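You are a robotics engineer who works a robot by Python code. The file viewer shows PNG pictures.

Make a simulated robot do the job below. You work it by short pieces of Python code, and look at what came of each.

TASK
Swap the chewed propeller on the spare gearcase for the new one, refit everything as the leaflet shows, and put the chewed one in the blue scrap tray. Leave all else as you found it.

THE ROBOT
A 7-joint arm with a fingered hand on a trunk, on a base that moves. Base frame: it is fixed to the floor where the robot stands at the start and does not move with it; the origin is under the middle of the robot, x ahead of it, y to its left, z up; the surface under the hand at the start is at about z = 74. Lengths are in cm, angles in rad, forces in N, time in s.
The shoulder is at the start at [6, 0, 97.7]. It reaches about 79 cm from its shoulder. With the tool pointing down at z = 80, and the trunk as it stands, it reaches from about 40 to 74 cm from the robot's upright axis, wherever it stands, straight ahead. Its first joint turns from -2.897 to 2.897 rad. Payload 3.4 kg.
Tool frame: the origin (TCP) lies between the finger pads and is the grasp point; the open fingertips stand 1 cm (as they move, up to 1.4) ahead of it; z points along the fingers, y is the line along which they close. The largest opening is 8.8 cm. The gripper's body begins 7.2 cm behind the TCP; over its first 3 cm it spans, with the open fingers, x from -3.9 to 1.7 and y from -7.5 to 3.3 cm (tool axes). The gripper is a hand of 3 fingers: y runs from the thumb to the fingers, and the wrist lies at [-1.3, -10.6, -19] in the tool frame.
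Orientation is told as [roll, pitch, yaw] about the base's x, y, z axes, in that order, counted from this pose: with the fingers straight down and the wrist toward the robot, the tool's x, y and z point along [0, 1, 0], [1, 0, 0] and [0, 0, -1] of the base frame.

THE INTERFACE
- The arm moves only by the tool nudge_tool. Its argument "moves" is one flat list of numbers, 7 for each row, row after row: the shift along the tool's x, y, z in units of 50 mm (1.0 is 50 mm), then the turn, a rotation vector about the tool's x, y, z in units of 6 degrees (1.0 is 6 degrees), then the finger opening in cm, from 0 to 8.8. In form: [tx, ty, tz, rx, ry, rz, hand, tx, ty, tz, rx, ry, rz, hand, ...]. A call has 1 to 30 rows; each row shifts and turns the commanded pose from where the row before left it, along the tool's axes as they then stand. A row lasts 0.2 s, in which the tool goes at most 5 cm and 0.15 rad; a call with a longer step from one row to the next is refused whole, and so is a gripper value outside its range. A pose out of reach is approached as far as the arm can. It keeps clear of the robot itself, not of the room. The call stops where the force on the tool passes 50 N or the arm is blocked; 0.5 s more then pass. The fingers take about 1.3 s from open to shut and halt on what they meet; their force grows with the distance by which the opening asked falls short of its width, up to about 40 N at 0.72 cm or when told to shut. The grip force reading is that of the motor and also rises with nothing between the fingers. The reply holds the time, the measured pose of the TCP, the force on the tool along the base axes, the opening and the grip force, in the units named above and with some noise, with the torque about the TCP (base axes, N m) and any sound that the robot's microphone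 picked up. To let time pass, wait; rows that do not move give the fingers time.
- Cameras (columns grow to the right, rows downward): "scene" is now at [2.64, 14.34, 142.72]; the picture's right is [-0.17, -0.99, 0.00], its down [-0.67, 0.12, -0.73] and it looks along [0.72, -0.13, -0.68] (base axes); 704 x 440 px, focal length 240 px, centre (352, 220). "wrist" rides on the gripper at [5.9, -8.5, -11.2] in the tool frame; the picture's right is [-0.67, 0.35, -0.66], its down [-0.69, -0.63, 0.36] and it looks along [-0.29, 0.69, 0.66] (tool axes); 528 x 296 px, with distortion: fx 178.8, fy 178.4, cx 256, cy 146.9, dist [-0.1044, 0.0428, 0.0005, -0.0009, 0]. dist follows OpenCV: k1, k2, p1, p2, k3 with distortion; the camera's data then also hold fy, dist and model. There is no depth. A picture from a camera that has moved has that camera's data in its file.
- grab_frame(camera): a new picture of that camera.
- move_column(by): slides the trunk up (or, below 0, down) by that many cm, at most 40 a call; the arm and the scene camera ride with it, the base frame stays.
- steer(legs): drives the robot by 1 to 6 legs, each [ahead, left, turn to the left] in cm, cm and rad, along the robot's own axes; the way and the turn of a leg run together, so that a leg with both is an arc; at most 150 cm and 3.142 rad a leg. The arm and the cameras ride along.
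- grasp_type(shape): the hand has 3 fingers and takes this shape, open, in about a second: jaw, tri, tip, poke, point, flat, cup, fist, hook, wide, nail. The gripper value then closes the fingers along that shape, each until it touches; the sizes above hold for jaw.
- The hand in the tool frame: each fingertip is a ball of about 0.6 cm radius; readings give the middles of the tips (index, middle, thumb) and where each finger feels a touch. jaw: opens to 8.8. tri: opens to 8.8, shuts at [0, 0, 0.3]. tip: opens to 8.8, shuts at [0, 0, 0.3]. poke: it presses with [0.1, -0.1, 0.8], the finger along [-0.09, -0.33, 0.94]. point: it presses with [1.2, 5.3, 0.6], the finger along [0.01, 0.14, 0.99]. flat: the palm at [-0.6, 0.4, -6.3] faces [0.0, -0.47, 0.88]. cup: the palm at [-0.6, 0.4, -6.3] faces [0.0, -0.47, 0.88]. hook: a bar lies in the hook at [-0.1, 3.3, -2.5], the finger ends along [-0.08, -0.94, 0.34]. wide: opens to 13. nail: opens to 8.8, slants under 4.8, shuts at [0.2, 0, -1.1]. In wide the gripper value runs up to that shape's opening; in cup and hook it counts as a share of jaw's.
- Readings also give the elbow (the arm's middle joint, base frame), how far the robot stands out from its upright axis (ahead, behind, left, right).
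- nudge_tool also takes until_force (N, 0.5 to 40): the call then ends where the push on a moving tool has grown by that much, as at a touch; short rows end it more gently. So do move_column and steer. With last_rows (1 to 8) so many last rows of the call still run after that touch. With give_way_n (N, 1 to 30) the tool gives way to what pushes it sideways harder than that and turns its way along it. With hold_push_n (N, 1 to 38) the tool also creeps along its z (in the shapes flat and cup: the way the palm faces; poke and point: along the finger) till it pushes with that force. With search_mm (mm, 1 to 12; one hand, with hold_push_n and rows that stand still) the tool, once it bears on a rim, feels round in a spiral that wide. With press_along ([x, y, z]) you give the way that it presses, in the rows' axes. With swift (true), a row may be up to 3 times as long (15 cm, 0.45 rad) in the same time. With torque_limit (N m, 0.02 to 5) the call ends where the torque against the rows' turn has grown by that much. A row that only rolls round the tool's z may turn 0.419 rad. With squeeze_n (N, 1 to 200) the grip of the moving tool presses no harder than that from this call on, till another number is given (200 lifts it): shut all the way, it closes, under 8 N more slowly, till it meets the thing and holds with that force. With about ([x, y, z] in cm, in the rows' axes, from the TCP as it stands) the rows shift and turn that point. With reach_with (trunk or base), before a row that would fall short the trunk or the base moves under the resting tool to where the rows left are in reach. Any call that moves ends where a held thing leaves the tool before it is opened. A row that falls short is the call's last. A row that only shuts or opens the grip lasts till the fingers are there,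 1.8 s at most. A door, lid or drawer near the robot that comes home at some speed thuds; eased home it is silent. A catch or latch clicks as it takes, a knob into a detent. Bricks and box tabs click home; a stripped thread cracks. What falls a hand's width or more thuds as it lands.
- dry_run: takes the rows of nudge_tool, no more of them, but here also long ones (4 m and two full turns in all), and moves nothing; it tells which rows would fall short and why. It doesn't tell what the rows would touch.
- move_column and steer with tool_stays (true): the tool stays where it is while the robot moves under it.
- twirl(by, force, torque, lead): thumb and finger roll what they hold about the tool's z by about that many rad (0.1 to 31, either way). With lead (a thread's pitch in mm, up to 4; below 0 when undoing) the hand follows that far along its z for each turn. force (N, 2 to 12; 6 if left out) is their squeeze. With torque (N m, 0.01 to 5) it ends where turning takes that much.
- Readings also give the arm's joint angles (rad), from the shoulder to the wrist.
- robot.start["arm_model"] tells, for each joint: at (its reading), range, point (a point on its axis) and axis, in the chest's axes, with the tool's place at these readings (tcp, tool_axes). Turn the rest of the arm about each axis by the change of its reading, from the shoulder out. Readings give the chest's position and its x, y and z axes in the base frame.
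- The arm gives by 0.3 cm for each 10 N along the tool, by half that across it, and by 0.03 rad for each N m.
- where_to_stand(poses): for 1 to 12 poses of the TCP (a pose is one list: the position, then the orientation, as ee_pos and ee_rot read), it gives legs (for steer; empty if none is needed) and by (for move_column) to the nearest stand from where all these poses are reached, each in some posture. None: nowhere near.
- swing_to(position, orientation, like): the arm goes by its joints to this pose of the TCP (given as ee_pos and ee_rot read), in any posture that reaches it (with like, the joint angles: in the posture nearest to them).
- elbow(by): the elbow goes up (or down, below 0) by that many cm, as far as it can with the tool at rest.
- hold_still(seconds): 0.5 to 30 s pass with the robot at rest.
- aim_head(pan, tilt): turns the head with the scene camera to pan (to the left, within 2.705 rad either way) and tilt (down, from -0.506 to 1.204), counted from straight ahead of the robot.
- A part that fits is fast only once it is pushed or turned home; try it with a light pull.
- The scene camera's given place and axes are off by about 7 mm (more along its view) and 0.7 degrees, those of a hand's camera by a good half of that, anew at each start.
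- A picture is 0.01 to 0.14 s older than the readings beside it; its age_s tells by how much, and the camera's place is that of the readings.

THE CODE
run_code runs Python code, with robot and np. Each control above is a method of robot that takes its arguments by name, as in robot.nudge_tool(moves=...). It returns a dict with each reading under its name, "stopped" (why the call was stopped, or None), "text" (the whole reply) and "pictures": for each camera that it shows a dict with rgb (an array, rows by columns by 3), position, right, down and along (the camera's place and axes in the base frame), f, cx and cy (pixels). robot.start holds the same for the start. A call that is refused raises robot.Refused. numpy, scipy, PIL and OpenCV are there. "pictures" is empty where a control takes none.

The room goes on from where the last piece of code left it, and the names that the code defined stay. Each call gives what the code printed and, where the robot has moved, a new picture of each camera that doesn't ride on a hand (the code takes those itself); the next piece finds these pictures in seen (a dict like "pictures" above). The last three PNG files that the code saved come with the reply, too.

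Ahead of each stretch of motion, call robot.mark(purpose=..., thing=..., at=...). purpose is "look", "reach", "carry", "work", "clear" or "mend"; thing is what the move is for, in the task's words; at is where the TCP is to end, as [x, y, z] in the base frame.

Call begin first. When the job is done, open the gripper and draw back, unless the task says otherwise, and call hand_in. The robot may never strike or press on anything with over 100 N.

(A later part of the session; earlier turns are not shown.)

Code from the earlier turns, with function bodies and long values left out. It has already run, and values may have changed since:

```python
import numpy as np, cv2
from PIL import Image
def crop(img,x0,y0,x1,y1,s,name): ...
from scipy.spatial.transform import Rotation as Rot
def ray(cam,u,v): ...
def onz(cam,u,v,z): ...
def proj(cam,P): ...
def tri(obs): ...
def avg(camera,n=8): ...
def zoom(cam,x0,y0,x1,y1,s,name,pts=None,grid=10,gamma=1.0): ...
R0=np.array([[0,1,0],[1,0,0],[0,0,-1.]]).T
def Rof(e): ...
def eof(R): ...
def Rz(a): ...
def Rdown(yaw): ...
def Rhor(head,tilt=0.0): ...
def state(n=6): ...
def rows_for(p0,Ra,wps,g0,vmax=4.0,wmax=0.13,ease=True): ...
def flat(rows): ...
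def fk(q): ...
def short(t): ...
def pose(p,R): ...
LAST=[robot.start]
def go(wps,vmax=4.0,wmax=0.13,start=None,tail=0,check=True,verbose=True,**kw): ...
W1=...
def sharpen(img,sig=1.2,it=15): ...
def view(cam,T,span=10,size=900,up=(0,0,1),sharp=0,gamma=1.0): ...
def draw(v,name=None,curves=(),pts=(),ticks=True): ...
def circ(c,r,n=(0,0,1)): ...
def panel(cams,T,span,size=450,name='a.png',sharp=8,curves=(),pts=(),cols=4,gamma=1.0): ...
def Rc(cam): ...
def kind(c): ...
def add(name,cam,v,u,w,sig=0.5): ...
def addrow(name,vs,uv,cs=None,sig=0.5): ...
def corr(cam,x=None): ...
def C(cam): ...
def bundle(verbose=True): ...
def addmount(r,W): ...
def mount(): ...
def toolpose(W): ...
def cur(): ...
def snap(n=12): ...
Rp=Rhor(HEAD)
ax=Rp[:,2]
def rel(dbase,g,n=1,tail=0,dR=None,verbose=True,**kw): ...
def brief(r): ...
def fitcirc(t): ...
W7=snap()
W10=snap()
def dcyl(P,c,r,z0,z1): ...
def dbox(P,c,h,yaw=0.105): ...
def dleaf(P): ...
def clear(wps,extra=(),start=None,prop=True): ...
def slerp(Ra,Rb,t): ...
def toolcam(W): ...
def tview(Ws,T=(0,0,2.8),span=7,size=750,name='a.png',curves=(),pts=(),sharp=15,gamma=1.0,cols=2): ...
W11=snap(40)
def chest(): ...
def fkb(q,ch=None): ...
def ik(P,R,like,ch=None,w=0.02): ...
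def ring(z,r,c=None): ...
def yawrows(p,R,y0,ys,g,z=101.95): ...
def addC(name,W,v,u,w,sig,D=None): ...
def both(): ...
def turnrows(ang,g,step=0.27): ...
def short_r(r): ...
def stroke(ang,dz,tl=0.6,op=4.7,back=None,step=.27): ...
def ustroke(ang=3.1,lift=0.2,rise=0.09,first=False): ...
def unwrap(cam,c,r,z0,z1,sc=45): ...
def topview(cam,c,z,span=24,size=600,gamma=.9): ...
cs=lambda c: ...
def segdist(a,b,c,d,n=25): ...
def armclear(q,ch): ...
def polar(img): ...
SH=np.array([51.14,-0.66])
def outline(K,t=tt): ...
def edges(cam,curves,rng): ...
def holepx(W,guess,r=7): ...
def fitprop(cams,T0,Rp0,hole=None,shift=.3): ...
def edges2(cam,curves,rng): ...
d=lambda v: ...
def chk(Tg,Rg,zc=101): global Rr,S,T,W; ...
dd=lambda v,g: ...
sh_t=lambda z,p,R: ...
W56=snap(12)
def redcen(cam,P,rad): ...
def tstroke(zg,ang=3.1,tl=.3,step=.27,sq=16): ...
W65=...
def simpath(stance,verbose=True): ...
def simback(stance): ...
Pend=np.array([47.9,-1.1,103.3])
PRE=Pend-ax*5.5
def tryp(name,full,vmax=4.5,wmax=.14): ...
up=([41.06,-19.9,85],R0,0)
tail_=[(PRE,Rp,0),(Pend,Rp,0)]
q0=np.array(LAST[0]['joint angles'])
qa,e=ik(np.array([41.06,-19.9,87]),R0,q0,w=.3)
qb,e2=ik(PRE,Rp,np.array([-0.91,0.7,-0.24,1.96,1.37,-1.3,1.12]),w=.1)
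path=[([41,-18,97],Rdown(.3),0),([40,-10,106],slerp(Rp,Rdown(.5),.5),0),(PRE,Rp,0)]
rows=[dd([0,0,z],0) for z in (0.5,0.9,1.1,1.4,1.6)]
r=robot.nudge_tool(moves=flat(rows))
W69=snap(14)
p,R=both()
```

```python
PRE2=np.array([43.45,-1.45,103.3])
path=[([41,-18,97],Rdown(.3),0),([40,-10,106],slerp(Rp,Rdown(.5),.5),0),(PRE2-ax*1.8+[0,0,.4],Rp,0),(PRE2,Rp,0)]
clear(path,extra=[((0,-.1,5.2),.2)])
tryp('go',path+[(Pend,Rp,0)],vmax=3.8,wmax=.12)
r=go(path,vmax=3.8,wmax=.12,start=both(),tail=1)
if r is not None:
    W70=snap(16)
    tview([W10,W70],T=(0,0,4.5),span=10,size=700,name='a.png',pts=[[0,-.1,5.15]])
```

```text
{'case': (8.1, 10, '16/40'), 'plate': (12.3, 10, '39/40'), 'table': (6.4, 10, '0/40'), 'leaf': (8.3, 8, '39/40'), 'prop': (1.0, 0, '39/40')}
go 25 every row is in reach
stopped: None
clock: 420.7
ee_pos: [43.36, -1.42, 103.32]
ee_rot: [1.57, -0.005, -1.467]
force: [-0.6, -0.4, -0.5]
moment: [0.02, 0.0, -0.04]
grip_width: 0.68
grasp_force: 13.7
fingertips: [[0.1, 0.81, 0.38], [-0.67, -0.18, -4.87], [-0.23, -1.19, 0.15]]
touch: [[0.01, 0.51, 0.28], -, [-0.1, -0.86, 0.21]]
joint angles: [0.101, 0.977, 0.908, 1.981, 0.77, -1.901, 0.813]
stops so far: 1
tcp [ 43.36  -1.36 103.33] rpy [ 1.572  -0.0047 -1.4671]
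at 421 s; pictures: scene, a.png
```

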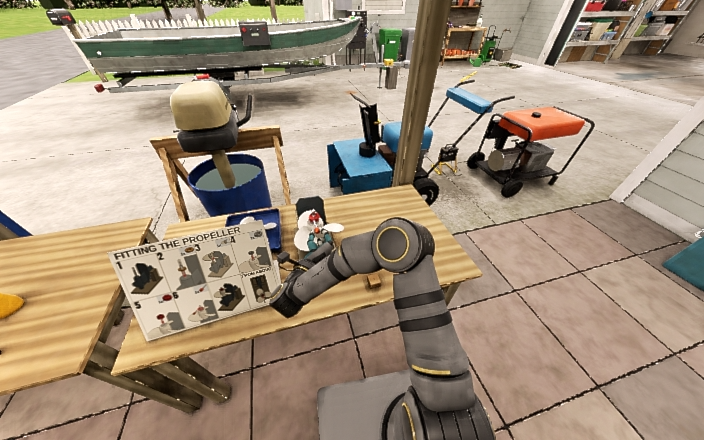

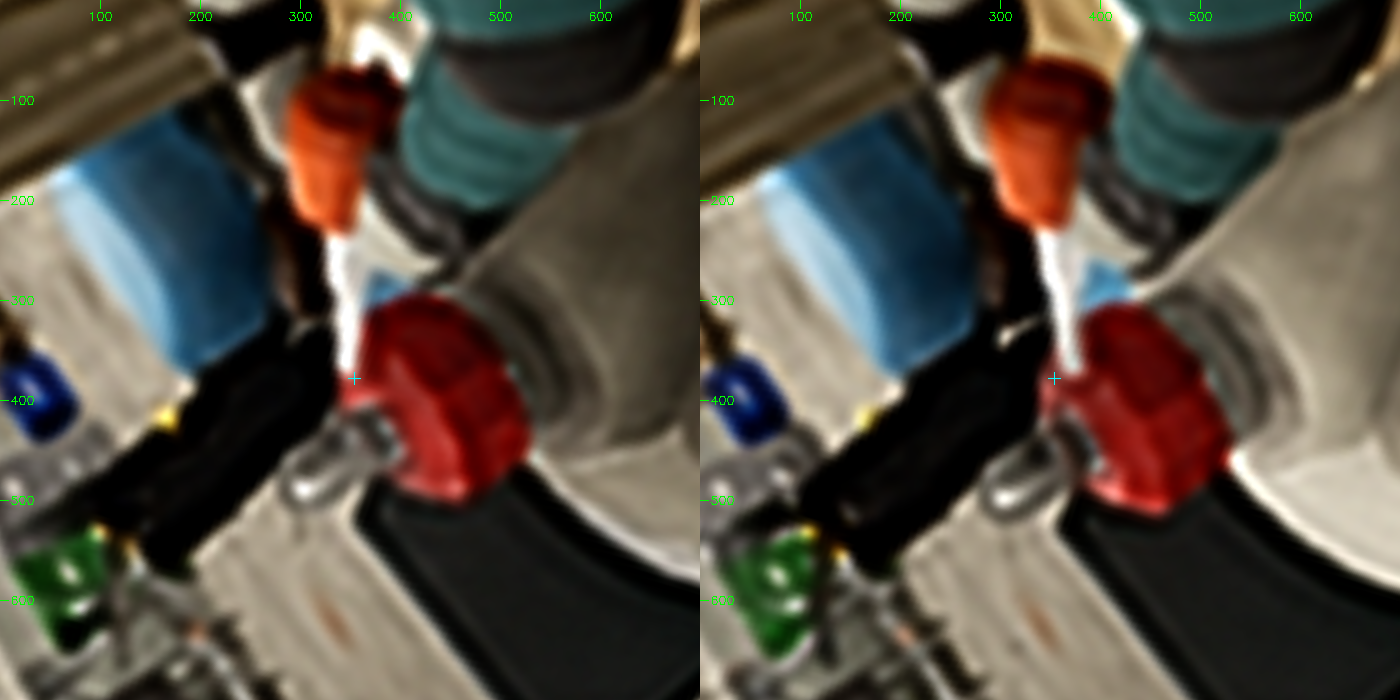

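```python
W70=snap(30)
tview([W10,W70],T=(0,0,2.6),span=5.5,size=800,name='a.png',pts=[[0,-.1,5.15],[0,-.1,.9],[0,-.1,-.5]],sharp=10,gamma=.8)
panel([W10,W70],[50.2,-.8,103.3],5,size=800,name='b.png',cols=2,sharp=10,gamma=.8)
S70=avg('scene',40)
panel([C(S70)],[47,-1.2,103.3],16,size=800,name='c.png',cols=1)
print(LAST[0]['text'])
```

```text
tcp [ 43.36  -1.36 103.33] rpy [ 1.572  -0.0047 -1.4671]
clock: 420.7
ee_pos: [43.36, -1.42, 103.32]
ee_rot: [1.57, -0.005, -1.467]
force: [-0.6, -0.4, -0.5]
moment: [0.02, 0.0, -0.04]
grip_width: 0.68
grasp_force: 13.7
shape: tip
fingertips: [[0.1, 0.81, 0.38], [-0.67, -0.18, -4.87], [-0.23, -1.19, 0.15]]
touch: [[0.01, 0.51, 0.28], -, [-0.1, -0.86, 0.21]]
joint angles: [0.101, 0.977, 0.908, 1.981, 0.77, -1.901, 0.813]
elbow: [18.37, -16.14, 122.36]
joints allow a turn about the tool's z of: [3.142, -6.109]
trunk travel left (down, up): [-56.8, 2.2]
robot x, y, heading: [-10.74, -16.25, 0.004]
stands out: [55.2, 26.6, 29.7, 27.4]
chest position: [-10.53, -16.47, 109.6]
chest axes: [[1.0, -0.0015, 0.0], [0.0015, 1.0, -0.0008], [0.0, 0.0008, 1.0]]
head pan, tilt: [-0.173, 0.75]
stops so far: 1
at 421 s; pictures: a.png, b.png, c.png
```

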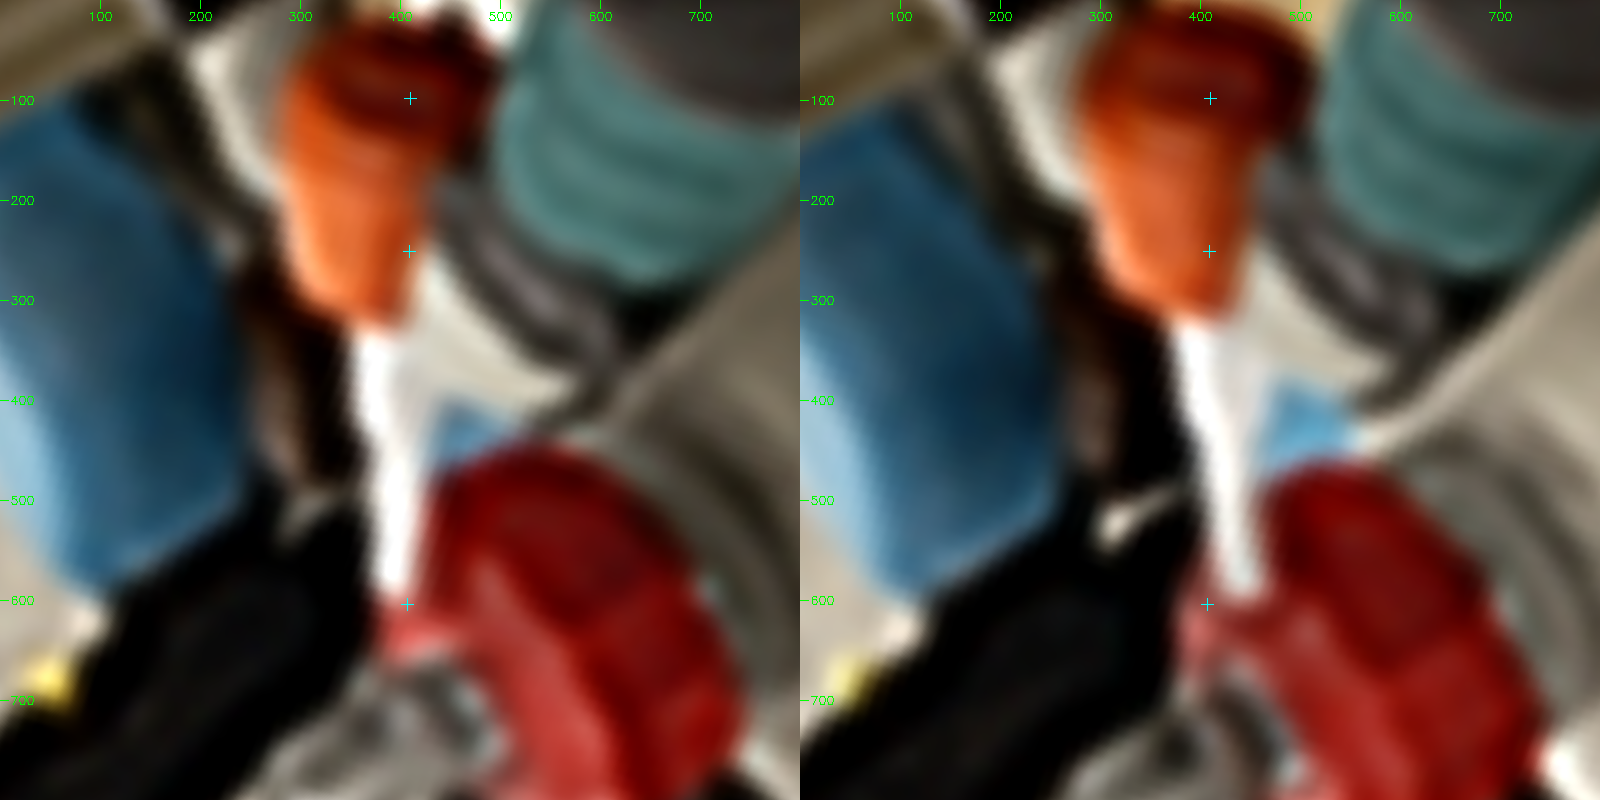

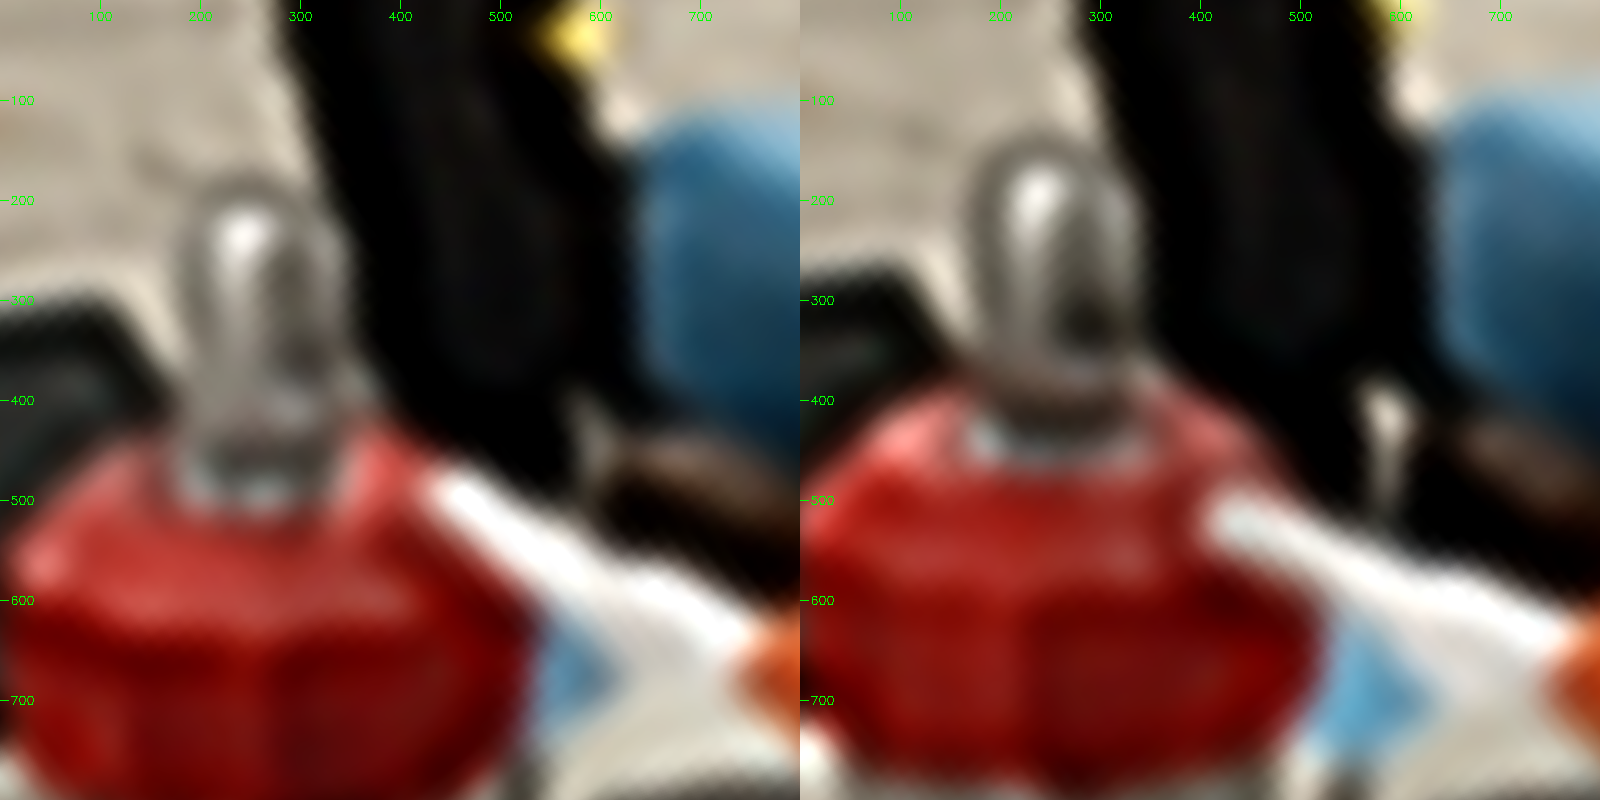

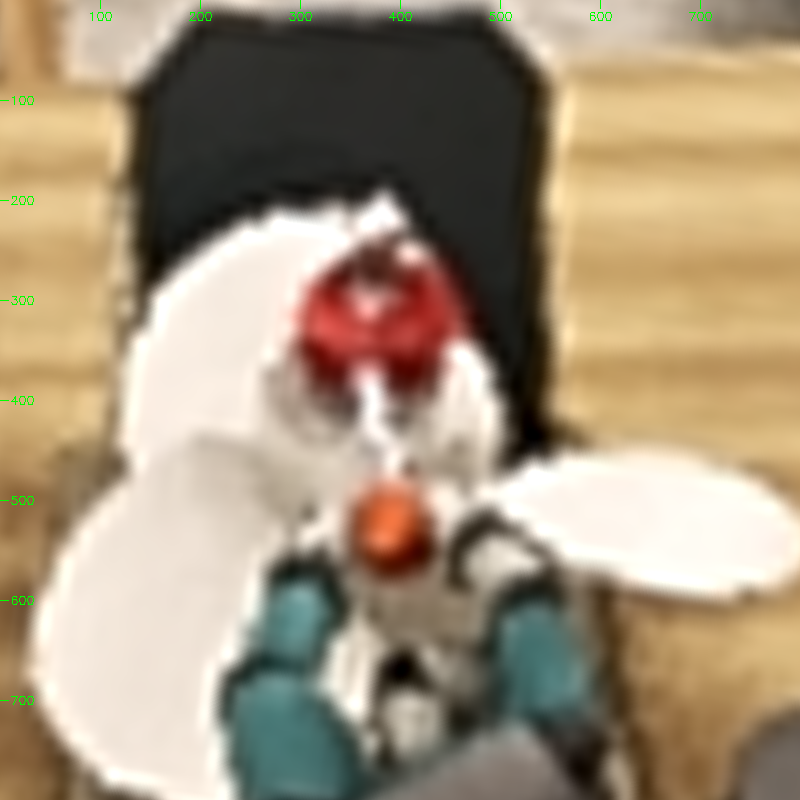

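```python
def rayof(v,u,w):
    d=np.array(v['along'])+(u-v['cx'])/v['f']*np.array(v['right'])+(w-v['cy'])/v['f']*np.array(v['down']); return np.array(v['position'],float),d/np.linalg.norm(d)
vs=tview([W10,W70],T=(0,0,2.6),span=5.5,size=800,name='a.png',sharp=10,gamma=.8)
for v,hb,ex,tp in zip(vs,[(392,85),(395,72)],[(375,335),(393,325)],[(393,590),(438,591)]):
    for nm,uv,zs in [('back',hb,(-.7,-.5,-.3)),('tip',tp,(4.9,5.05,5.2))]:
        o,d=rayof(v,*uv); print(nm,[np.round(o+d*(z-o[2])/d[2],2).tolist() for z in zs])
# top views of the propeller after seating and after tightening
def topv(cam,z,c=SH,span=24,size=600):
    xs=np.linspace(span/2,-span/2,size); X,Y=np.meshgrid(xs,xs,indexing='ij')
    P=np.c_[X.ravel()+c[0],Y.ravel()+c[1],np.full(X.size,z)]
    uv=proj(cam,P).astype(np.float32)
    return cv2.remap(cam['rgb'],uv[:,0].reshape(size,size),uv[:,1].reshape(size,size),cv2.INTER_CUBIC)
for k in range(48,66):
    W=globals()['W%d'%k]; print(k,W['tcp'][0].round(1),eof(W['tcp'][1]).round(2))
```

```text
back [[0.13, -0.11, -0.7], [0.02, 0.04, -0.5], [-0.09, 0.2, -0.3]]
tip [[0.11, -0.06, 4.9], [0.05, 0.02, 5.05], [-0.0, 0.09, 5.2]]
back [[0.06, -0.04, -0.7], [-0.05, 0.12, -0.5], [-0.17, 0.27, -0.3]]
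tip [[-0.16, -0.27, 4.9], [-0.22, -0.2, 5.05], [-0.28, -0.12, 5.2]]
48 [ 50.8  -0.2 111.6] [-0.08 -0.01  0.43]
49 [ 50.8  -0.5 109.2] [-0.08 -0.01  0.43]
50 [ 50.7  -0.1 109.1] [-0.08 -0.01  0.43]
51 [ 50.5  -0.1 107.2] [-0.08 -0.01  0.43]
52 [ 55.8 -30.7  77.4] [-0.   0.  -0.3]
53 [ 55.9 -30.6  77. ] [-0.   0.  -0.3]
54 [ 51.   -0.4 106.5] [ 0.   -0.    0.15]
55 [ 51.3  -0.4 100.9] [ 0.   -0.    0.15]
56 [ 51.2  -0.5 106.9] [ 0.   -0.    0.15]
57 [ 57.3 -22.3  78.5] [-0.   -0.   -0.25]
58 [ 57.1 -22.2  74.9] [-0.    0.   -0.25]
59 [ 51.2  -0.7 106.1] [-0.    0.    1.85]
60 [ 51.4  -0.5 102.6] [-0.   -0.    1.85]
61 [ 51.   -0.7 102.4] [ 0.01 -0.   -1.25]
62 [ 51.1  -0.9 102.3] [-0.   -0.   -1.25]
63 [ 51.   -0.7 102.1] [ 0.   -0.01 -1.25]
64 [ 50.8  -0.3 101.6] [ 0.01 -0.    1.12]
65 [ 48.1  -6.  111. ] [ 0.   -0.   -0.01]
at 421 s; pictures: a.png
```

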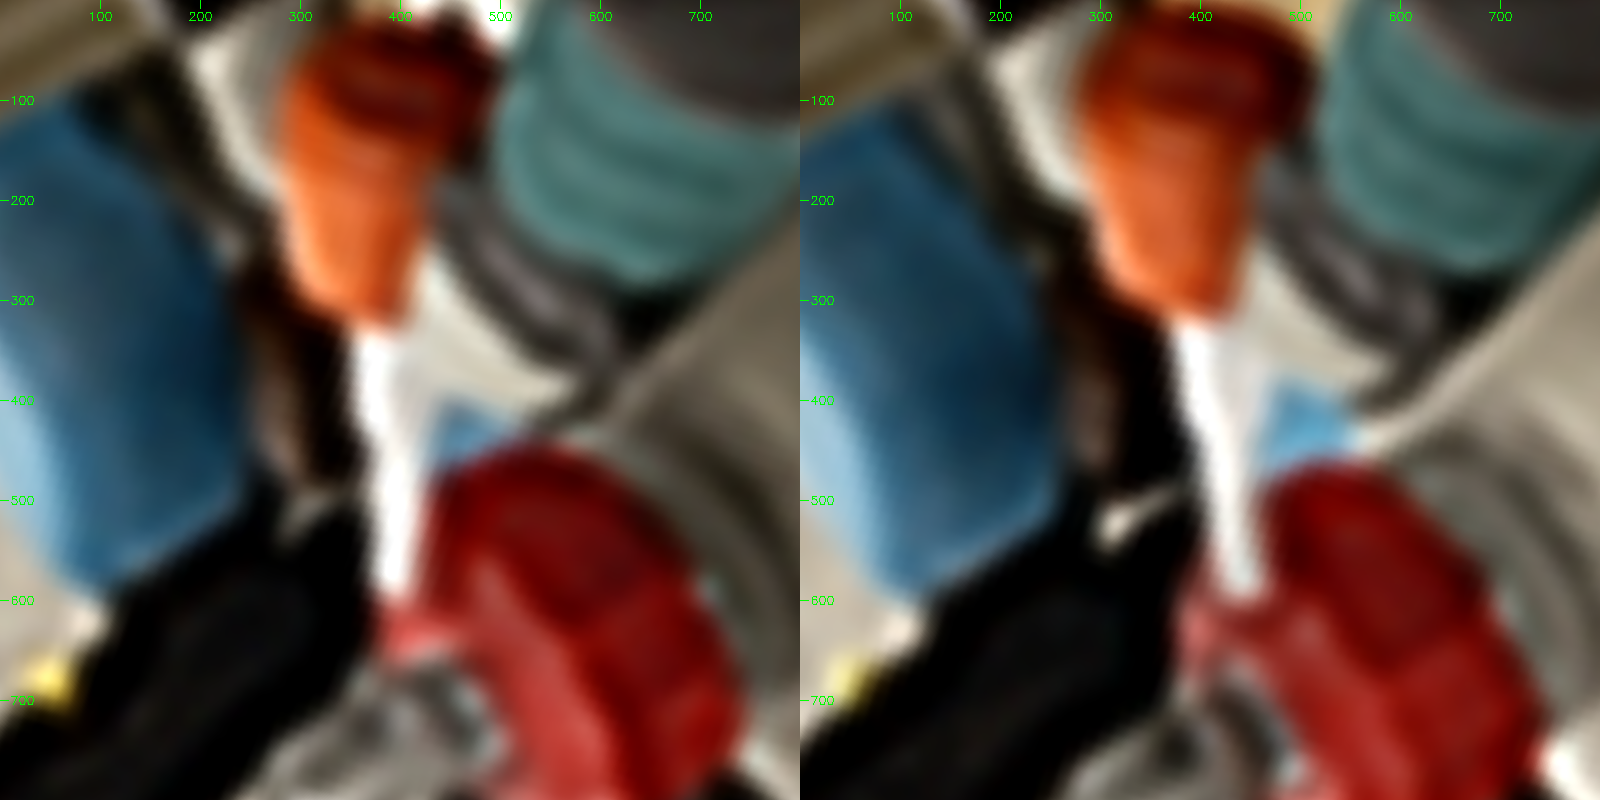

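```python
Hc=np.array([*SH,103.4]); 
line=np.array([Hc+ax*t for t in np.linspace(-4,2,30)])
def holering(c,r=.23):
    th=np.linspace(0,2*np.pi,40); u=np.cross([0,0,1],ax); return np.array([c+r*np.cos(t)*u+r*np.sin(t)*np.array([0,0,1.]) for t in th])
vs=panel([C(W1),C(W7),C(W10),C(W70)],Hc,4.5,size=700,name='a.png',cols=2,sharp=10,gamma=.8,curves=[holering(Hc-ax*.47)])
Image.fromarray(np.hstack([topv(C(W56),97.5),topv(C(W65),97.5)])).save('b.png')
```

```text
at 421 s; pictures: a.png, b.png
```

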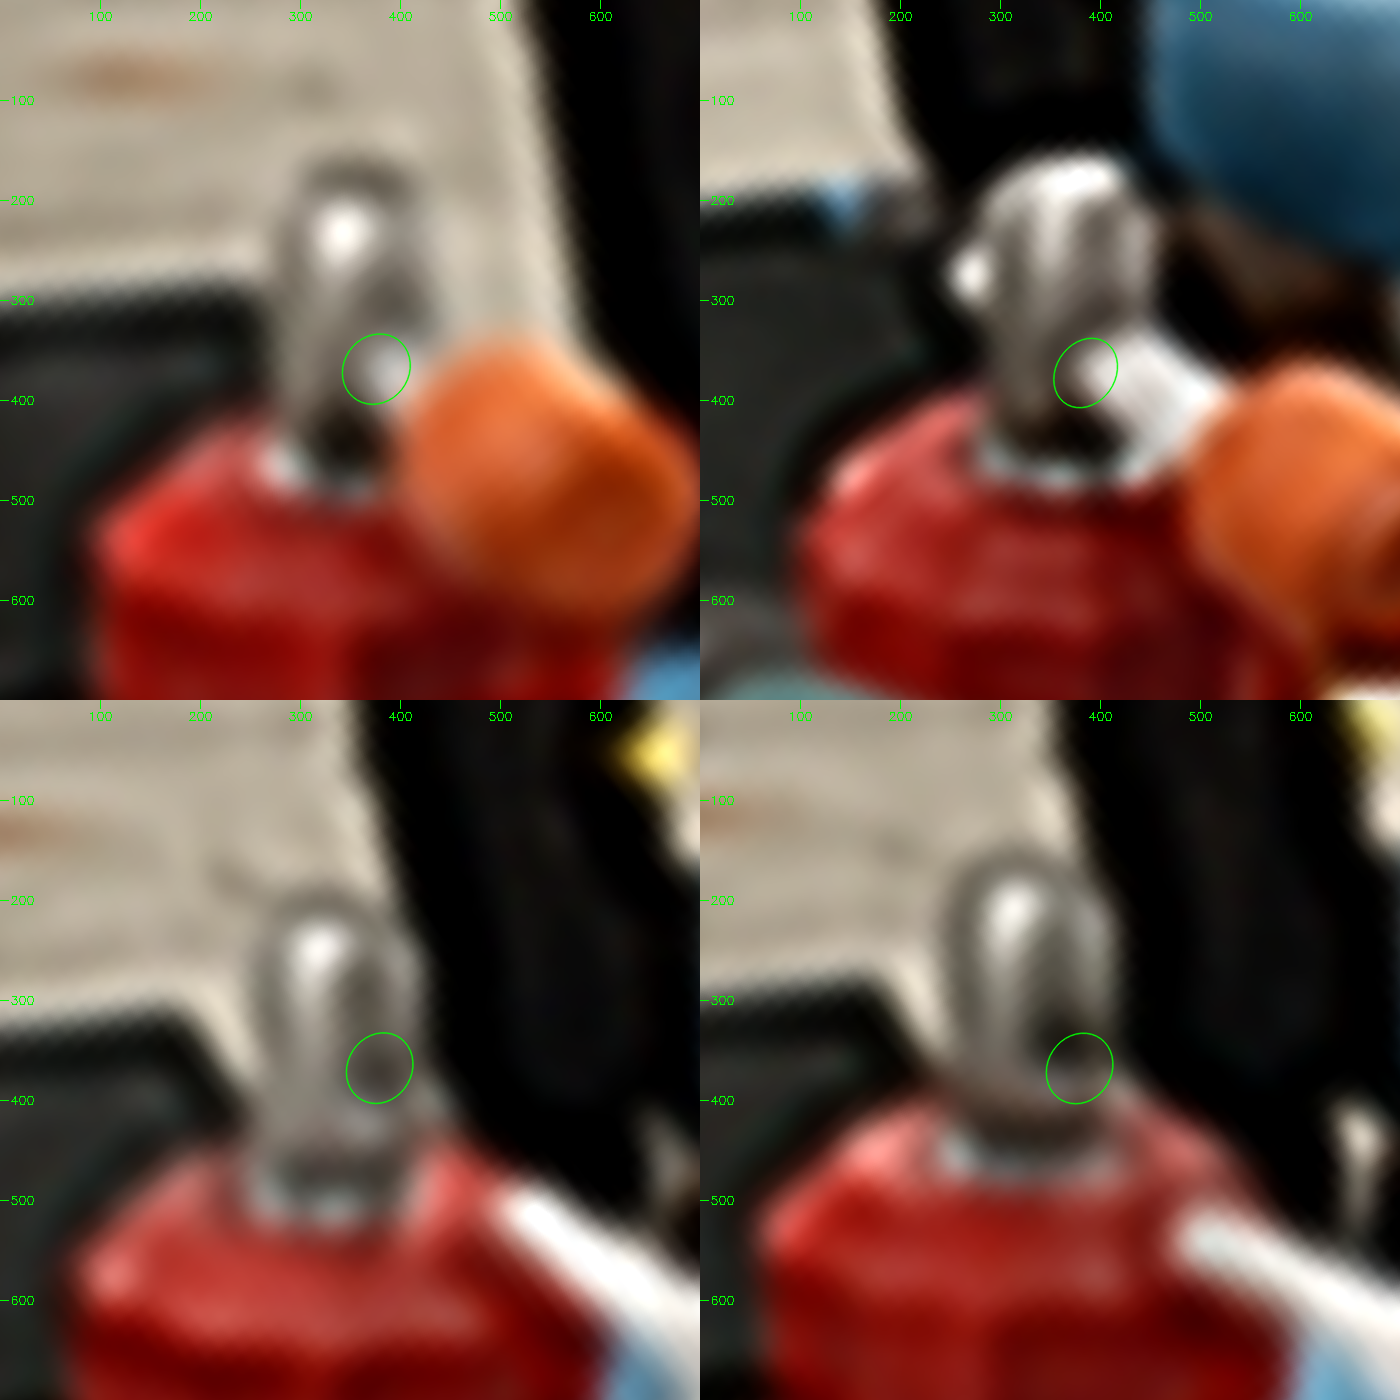

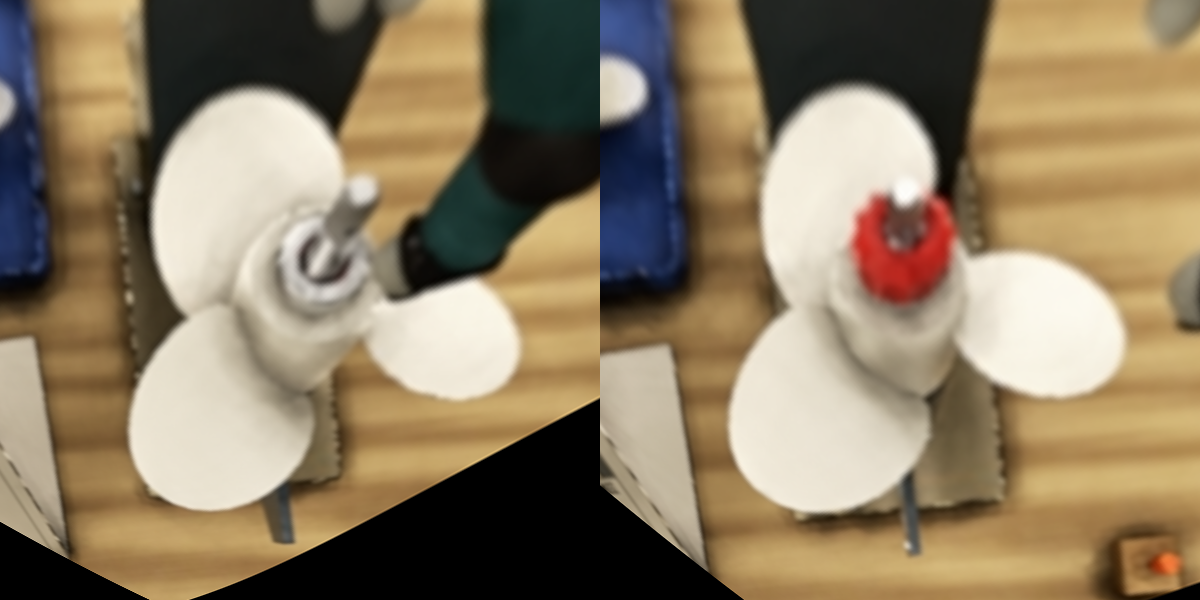

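```python
def holetool(W,uv,span=4.5,size=700):
    v=view(C(W),Hc,span,size); o,d=rayof(v,*uv); M=Hc-ax*.47
    H=o+d*((M-o)@d); p,R=W['tcp']; return H,R.T@(H-p)
H,Ht=holetool(W70,(357,348)); print('hole',H.round(2),'in tool',Ht.round(2))
TIP=np.array([-0.13,-0.30,4.83]); DIR=np.array([-0.042,-0.036,1.]); DIR/=np.linalg.norm(DIR)
p,R=W70['tcp']
dW=R@DIR; w=np.cross(dW,ax); R1=Rot.from_rotvec(w).as_matrix()@R
print('pin dir now',dW.round(3),'ax',ax.round(3),'turn',w.round(3),'tip now',(p+R@TIP).round(2))
p1=H-0.7*ax-R1@TIP; print('target',p1.round(2),eof(R1).round(3))
print(robot.dry_run(moves=flat(rows_for(p,R,[(p1,R1,0),(p1+ax*3.4,R1,0)],0,vmax=1,wmax=.03)))['text'])
r=go([(p1,R1,0)],vmax=0.7,wmax=.025,start=(p,R),tail=1,until_force=2)
W71=snap(30)
vs=panel([C(W70),C(W71)],Hc,4.5,size=700,name='a.png',cols=2,sharp=10,gamma=.8,curves=[holering(Hc-ax*.47)])
tview([W70,W71],T=(0,0,2.6),span=5.5,size=800,name='b.png',sharp=10,gamma=.8)
```

```text
hole [ 50.75  -0.59 103.52] in tool [ 0.19 -0.01  7.43]
pin dir now [ 0.989  0.139 -0.041] ax [ 0.995  0.105 -0.   ] turn [ 0.004 -0.041 -0.035] tip now [ 48.13  -0.57 103.2 ]
target [ 45.25  -1.29 103.45] [ 1.613 -0.004 -1.502]
every row is in reach
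fingertips at the last pose, as now bent (base frame): [[49.1, -1.8, 103.5], [43.8, -1.2, 102.5], [48.7, 0.2, 103.2]]
stopped: None
clock: 422.1
ee_pos: [45.25, -1.48, 103.45]
ee_rot: [1.61, -0.001, -1.502]
force: [-0.4, -0.9, 0.8]
moment: [-0.01, -0.03, 0.0]
grip_width: 0.63
grasp_force: 12.8
fingertips: [[0.1, 0.81, 0.38], [-0.67, -0.18, -4.87], [-0.06, -1.21, 0.22]]
touch: [[0.15, 0.46, 0.31], -, [0.0, -0.78, 0.38]]
joint angles: [-0.021, 0.948, 0.768, 1.868, 0.843, -1.834, 0.866]
stops so far: 1
tcp [ 45.29  -1.39 103.47] rpy [ 1.6106 -0.0016 -1.502 ]
at 422 s; pictures: scene, a.png, b.png
```

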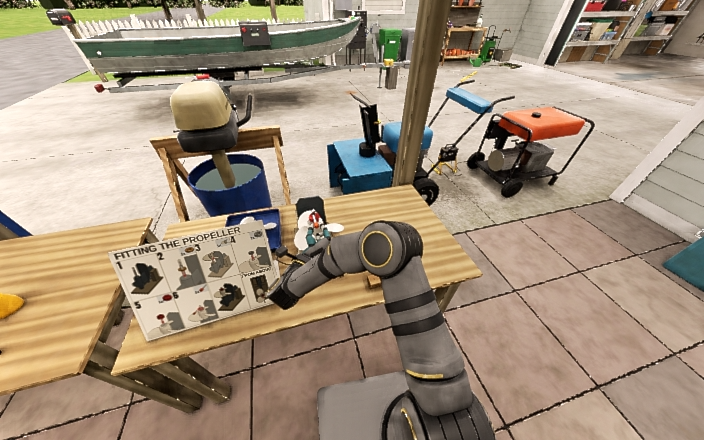

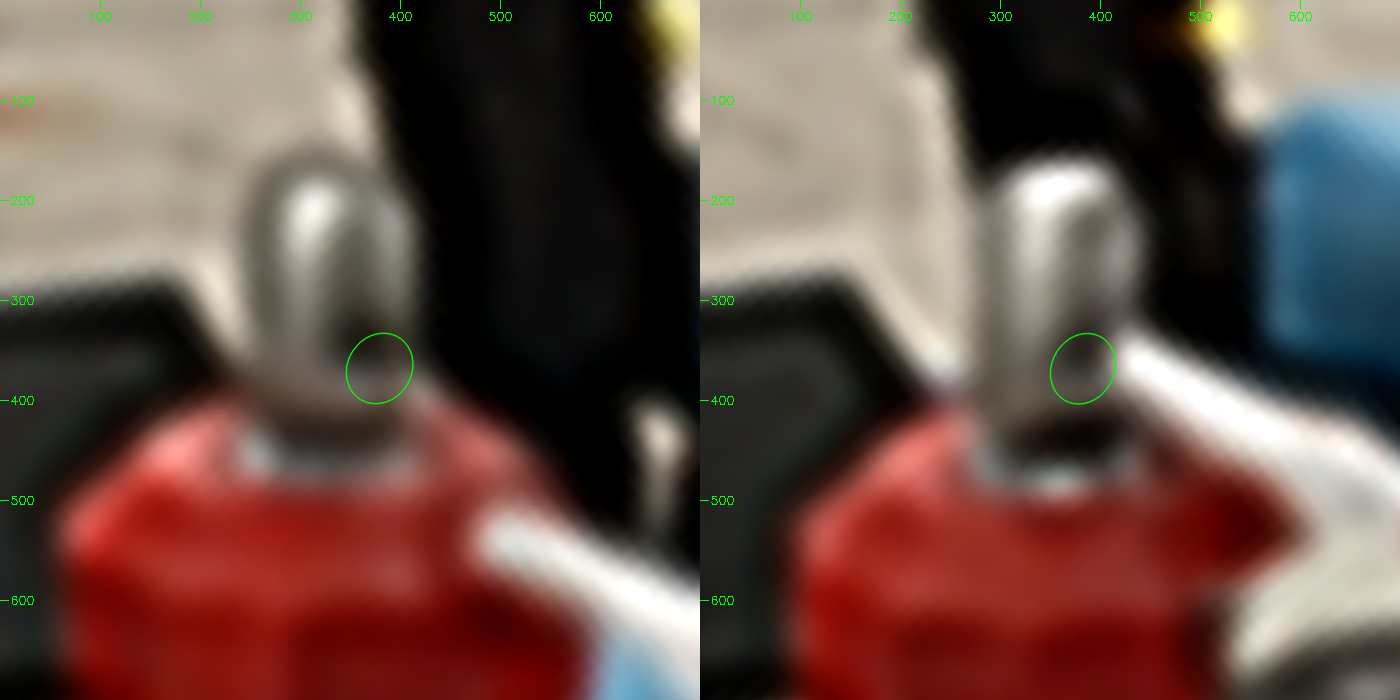

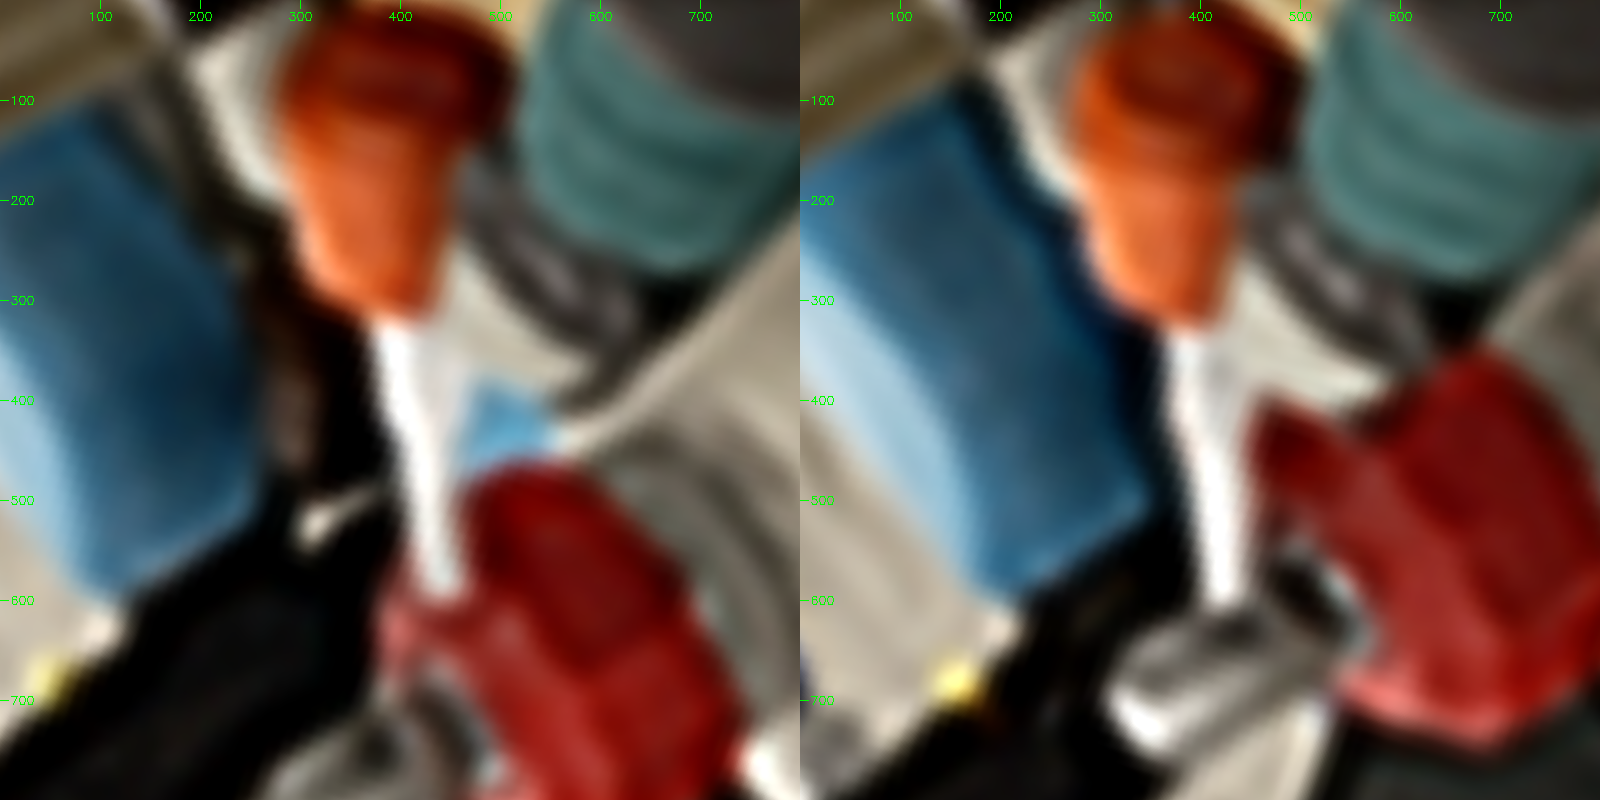

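```python
H,Ht=holetool(W71,(382,360)); print('hole',H.round(2),'in tool',Ht.round(2))
vs=tview([W71],T=(0,0,2.6),span=5.5,size=800,name='a.png',sharp=10,gamma=1.3)
p,R=W71['tcp']
o,d=rayof(vs[0],424,597)
for z in (4.7,4.85,5.0,5.15):
    t=o+d*(z-o[2])/d[2]; e=(H-(p+R@t)); print(z,t.round(2),'gap',round(e@ax,2),'need left',round(e@np.cross([0,0,1],ax),2),'need up',round(e[2],2))
o,d=rayof(vs[0],385,80); print([np.round(o+d*(z-o[2])/d[2],2).tolist() for z in (-.9,-.7,-.5)])
S71=avg('scene',40)
ln=np.array([Hc+ax*t for t in np.linspace(-7,0,20)])
panel([C(S70),C(S71)],[48.5,-1.0,103.3],11,size=700,name='c.png',cols=2,curves=[ln,np.array([[*SH,z] for z in (100,104.5)])])
```

```text
hole [ 50.69  -0.71 103.45] in tool [-0.23 -0.3   5.43]
4.7 [ 0.03 -0.35  4.7 ] gap 0.73 need left -0.07 need up -0.23
4.85 [-0.03 -0.27  4.85] gap 0.58 need left 0.01 need up -0.18
5.0 [-0.08 -0.2   5.  ] gap 0.43 need left 0.09 need up -0.13
5.15 [-0.14 -0.13  5.15] gap 0.29 need left 0.17 need up -0.08
[[0.25, -0.21, -0.9], [0.14, -0.05, -0.7], [0.03, 0.1, -0.5]]
at 422 s; pictures: a.png, c.png
```

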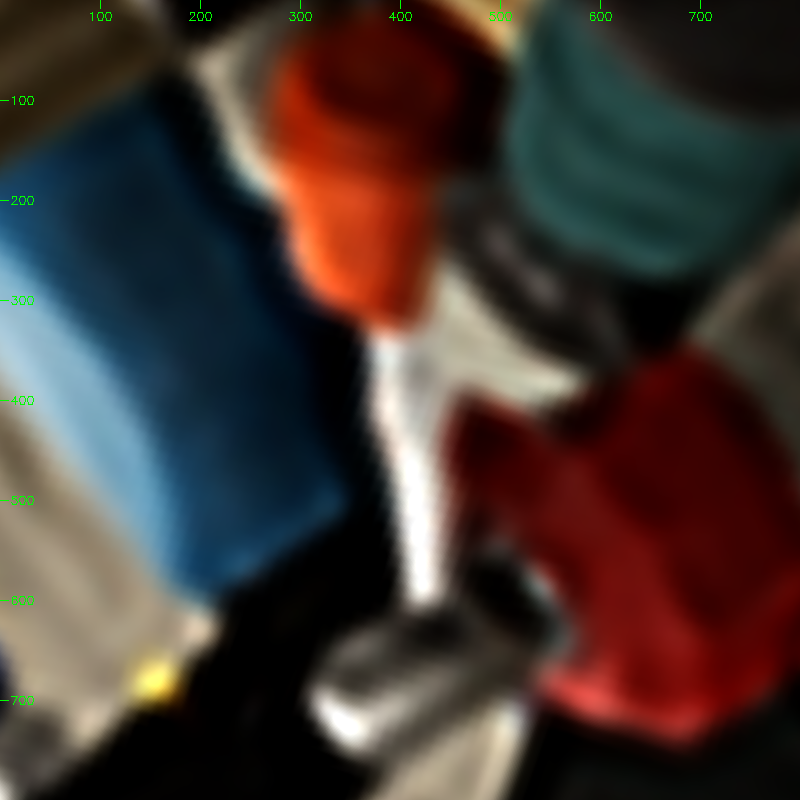

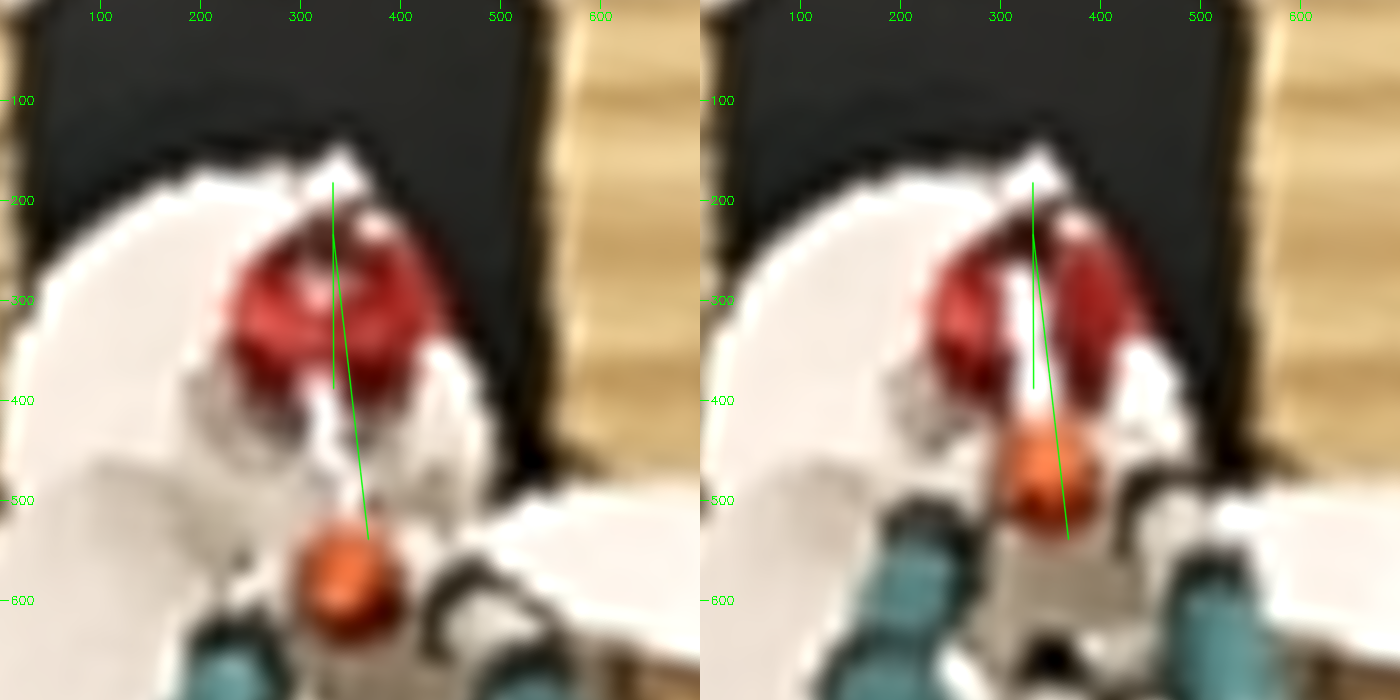

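```python
robot.mark(purpose='work',thing='cross pin',at=[48.6,-1.1,103.25])
lf=np.cross([0,0,1],ax); upv=np.array([0,0,1.])
p,R=W71['tcp']
rows=[dd(-0.06*lf-0.21*upv+0.1*ax,0),dd(0.2*ax,0),dd(0.2*ax,0),dd(0.2*ax,0),dd(0.15*ax,0),dd(0.15*ax,0),dd(0.15*ax,0),[0]*7,[0]*7]
r=robot.nudge_tool(moves=flat(rows),until_force=2.0); LAST[0]=r; brief(r)
W72=snap(30)
vs=panel([C(W71),C(W72)],Hc,4.5,size=700,name='a.png',cols=2,sharp=10,gamma=.9,curves=[holering(Hc-ax*.47)])
tview([W71,W72],T=(0,0,2.6),span=5.5,size=800,name='b.png',sharp=10,gamma=.9)
```

```text
stopped: None
clock: 424.0
ee_pos: [46.37, -1.27, 103.39]
ee_rot: [1.609, -0.001, -1.502]
force: [-0.1, -0.2, -0.7]
mean force: [-0.15, 0.09, -0.04]
moment: [0.01, 0.01, 0.02]
grip_width: 0.61
grasp_force: 13.3
fingertips: [[0.1, 0.81, 0.38], [-0.67, -0.18, -4.87], [0.14, -1.22, 0.23]]
touch: [[0.09, 0.53, 0.42], -, [0.12, -0.81, 0.32]]
joint angles: [-0.031, 0.967, 0.754, 1.82, 0.831, -1.812, 0.85]
stops so far: 1
tcp [ 46.28  -1.25 103.18] rpy [ 1.6099 -0.0014 -1.5021]
at 424 s; pictures: scene, a.png, b.png
```

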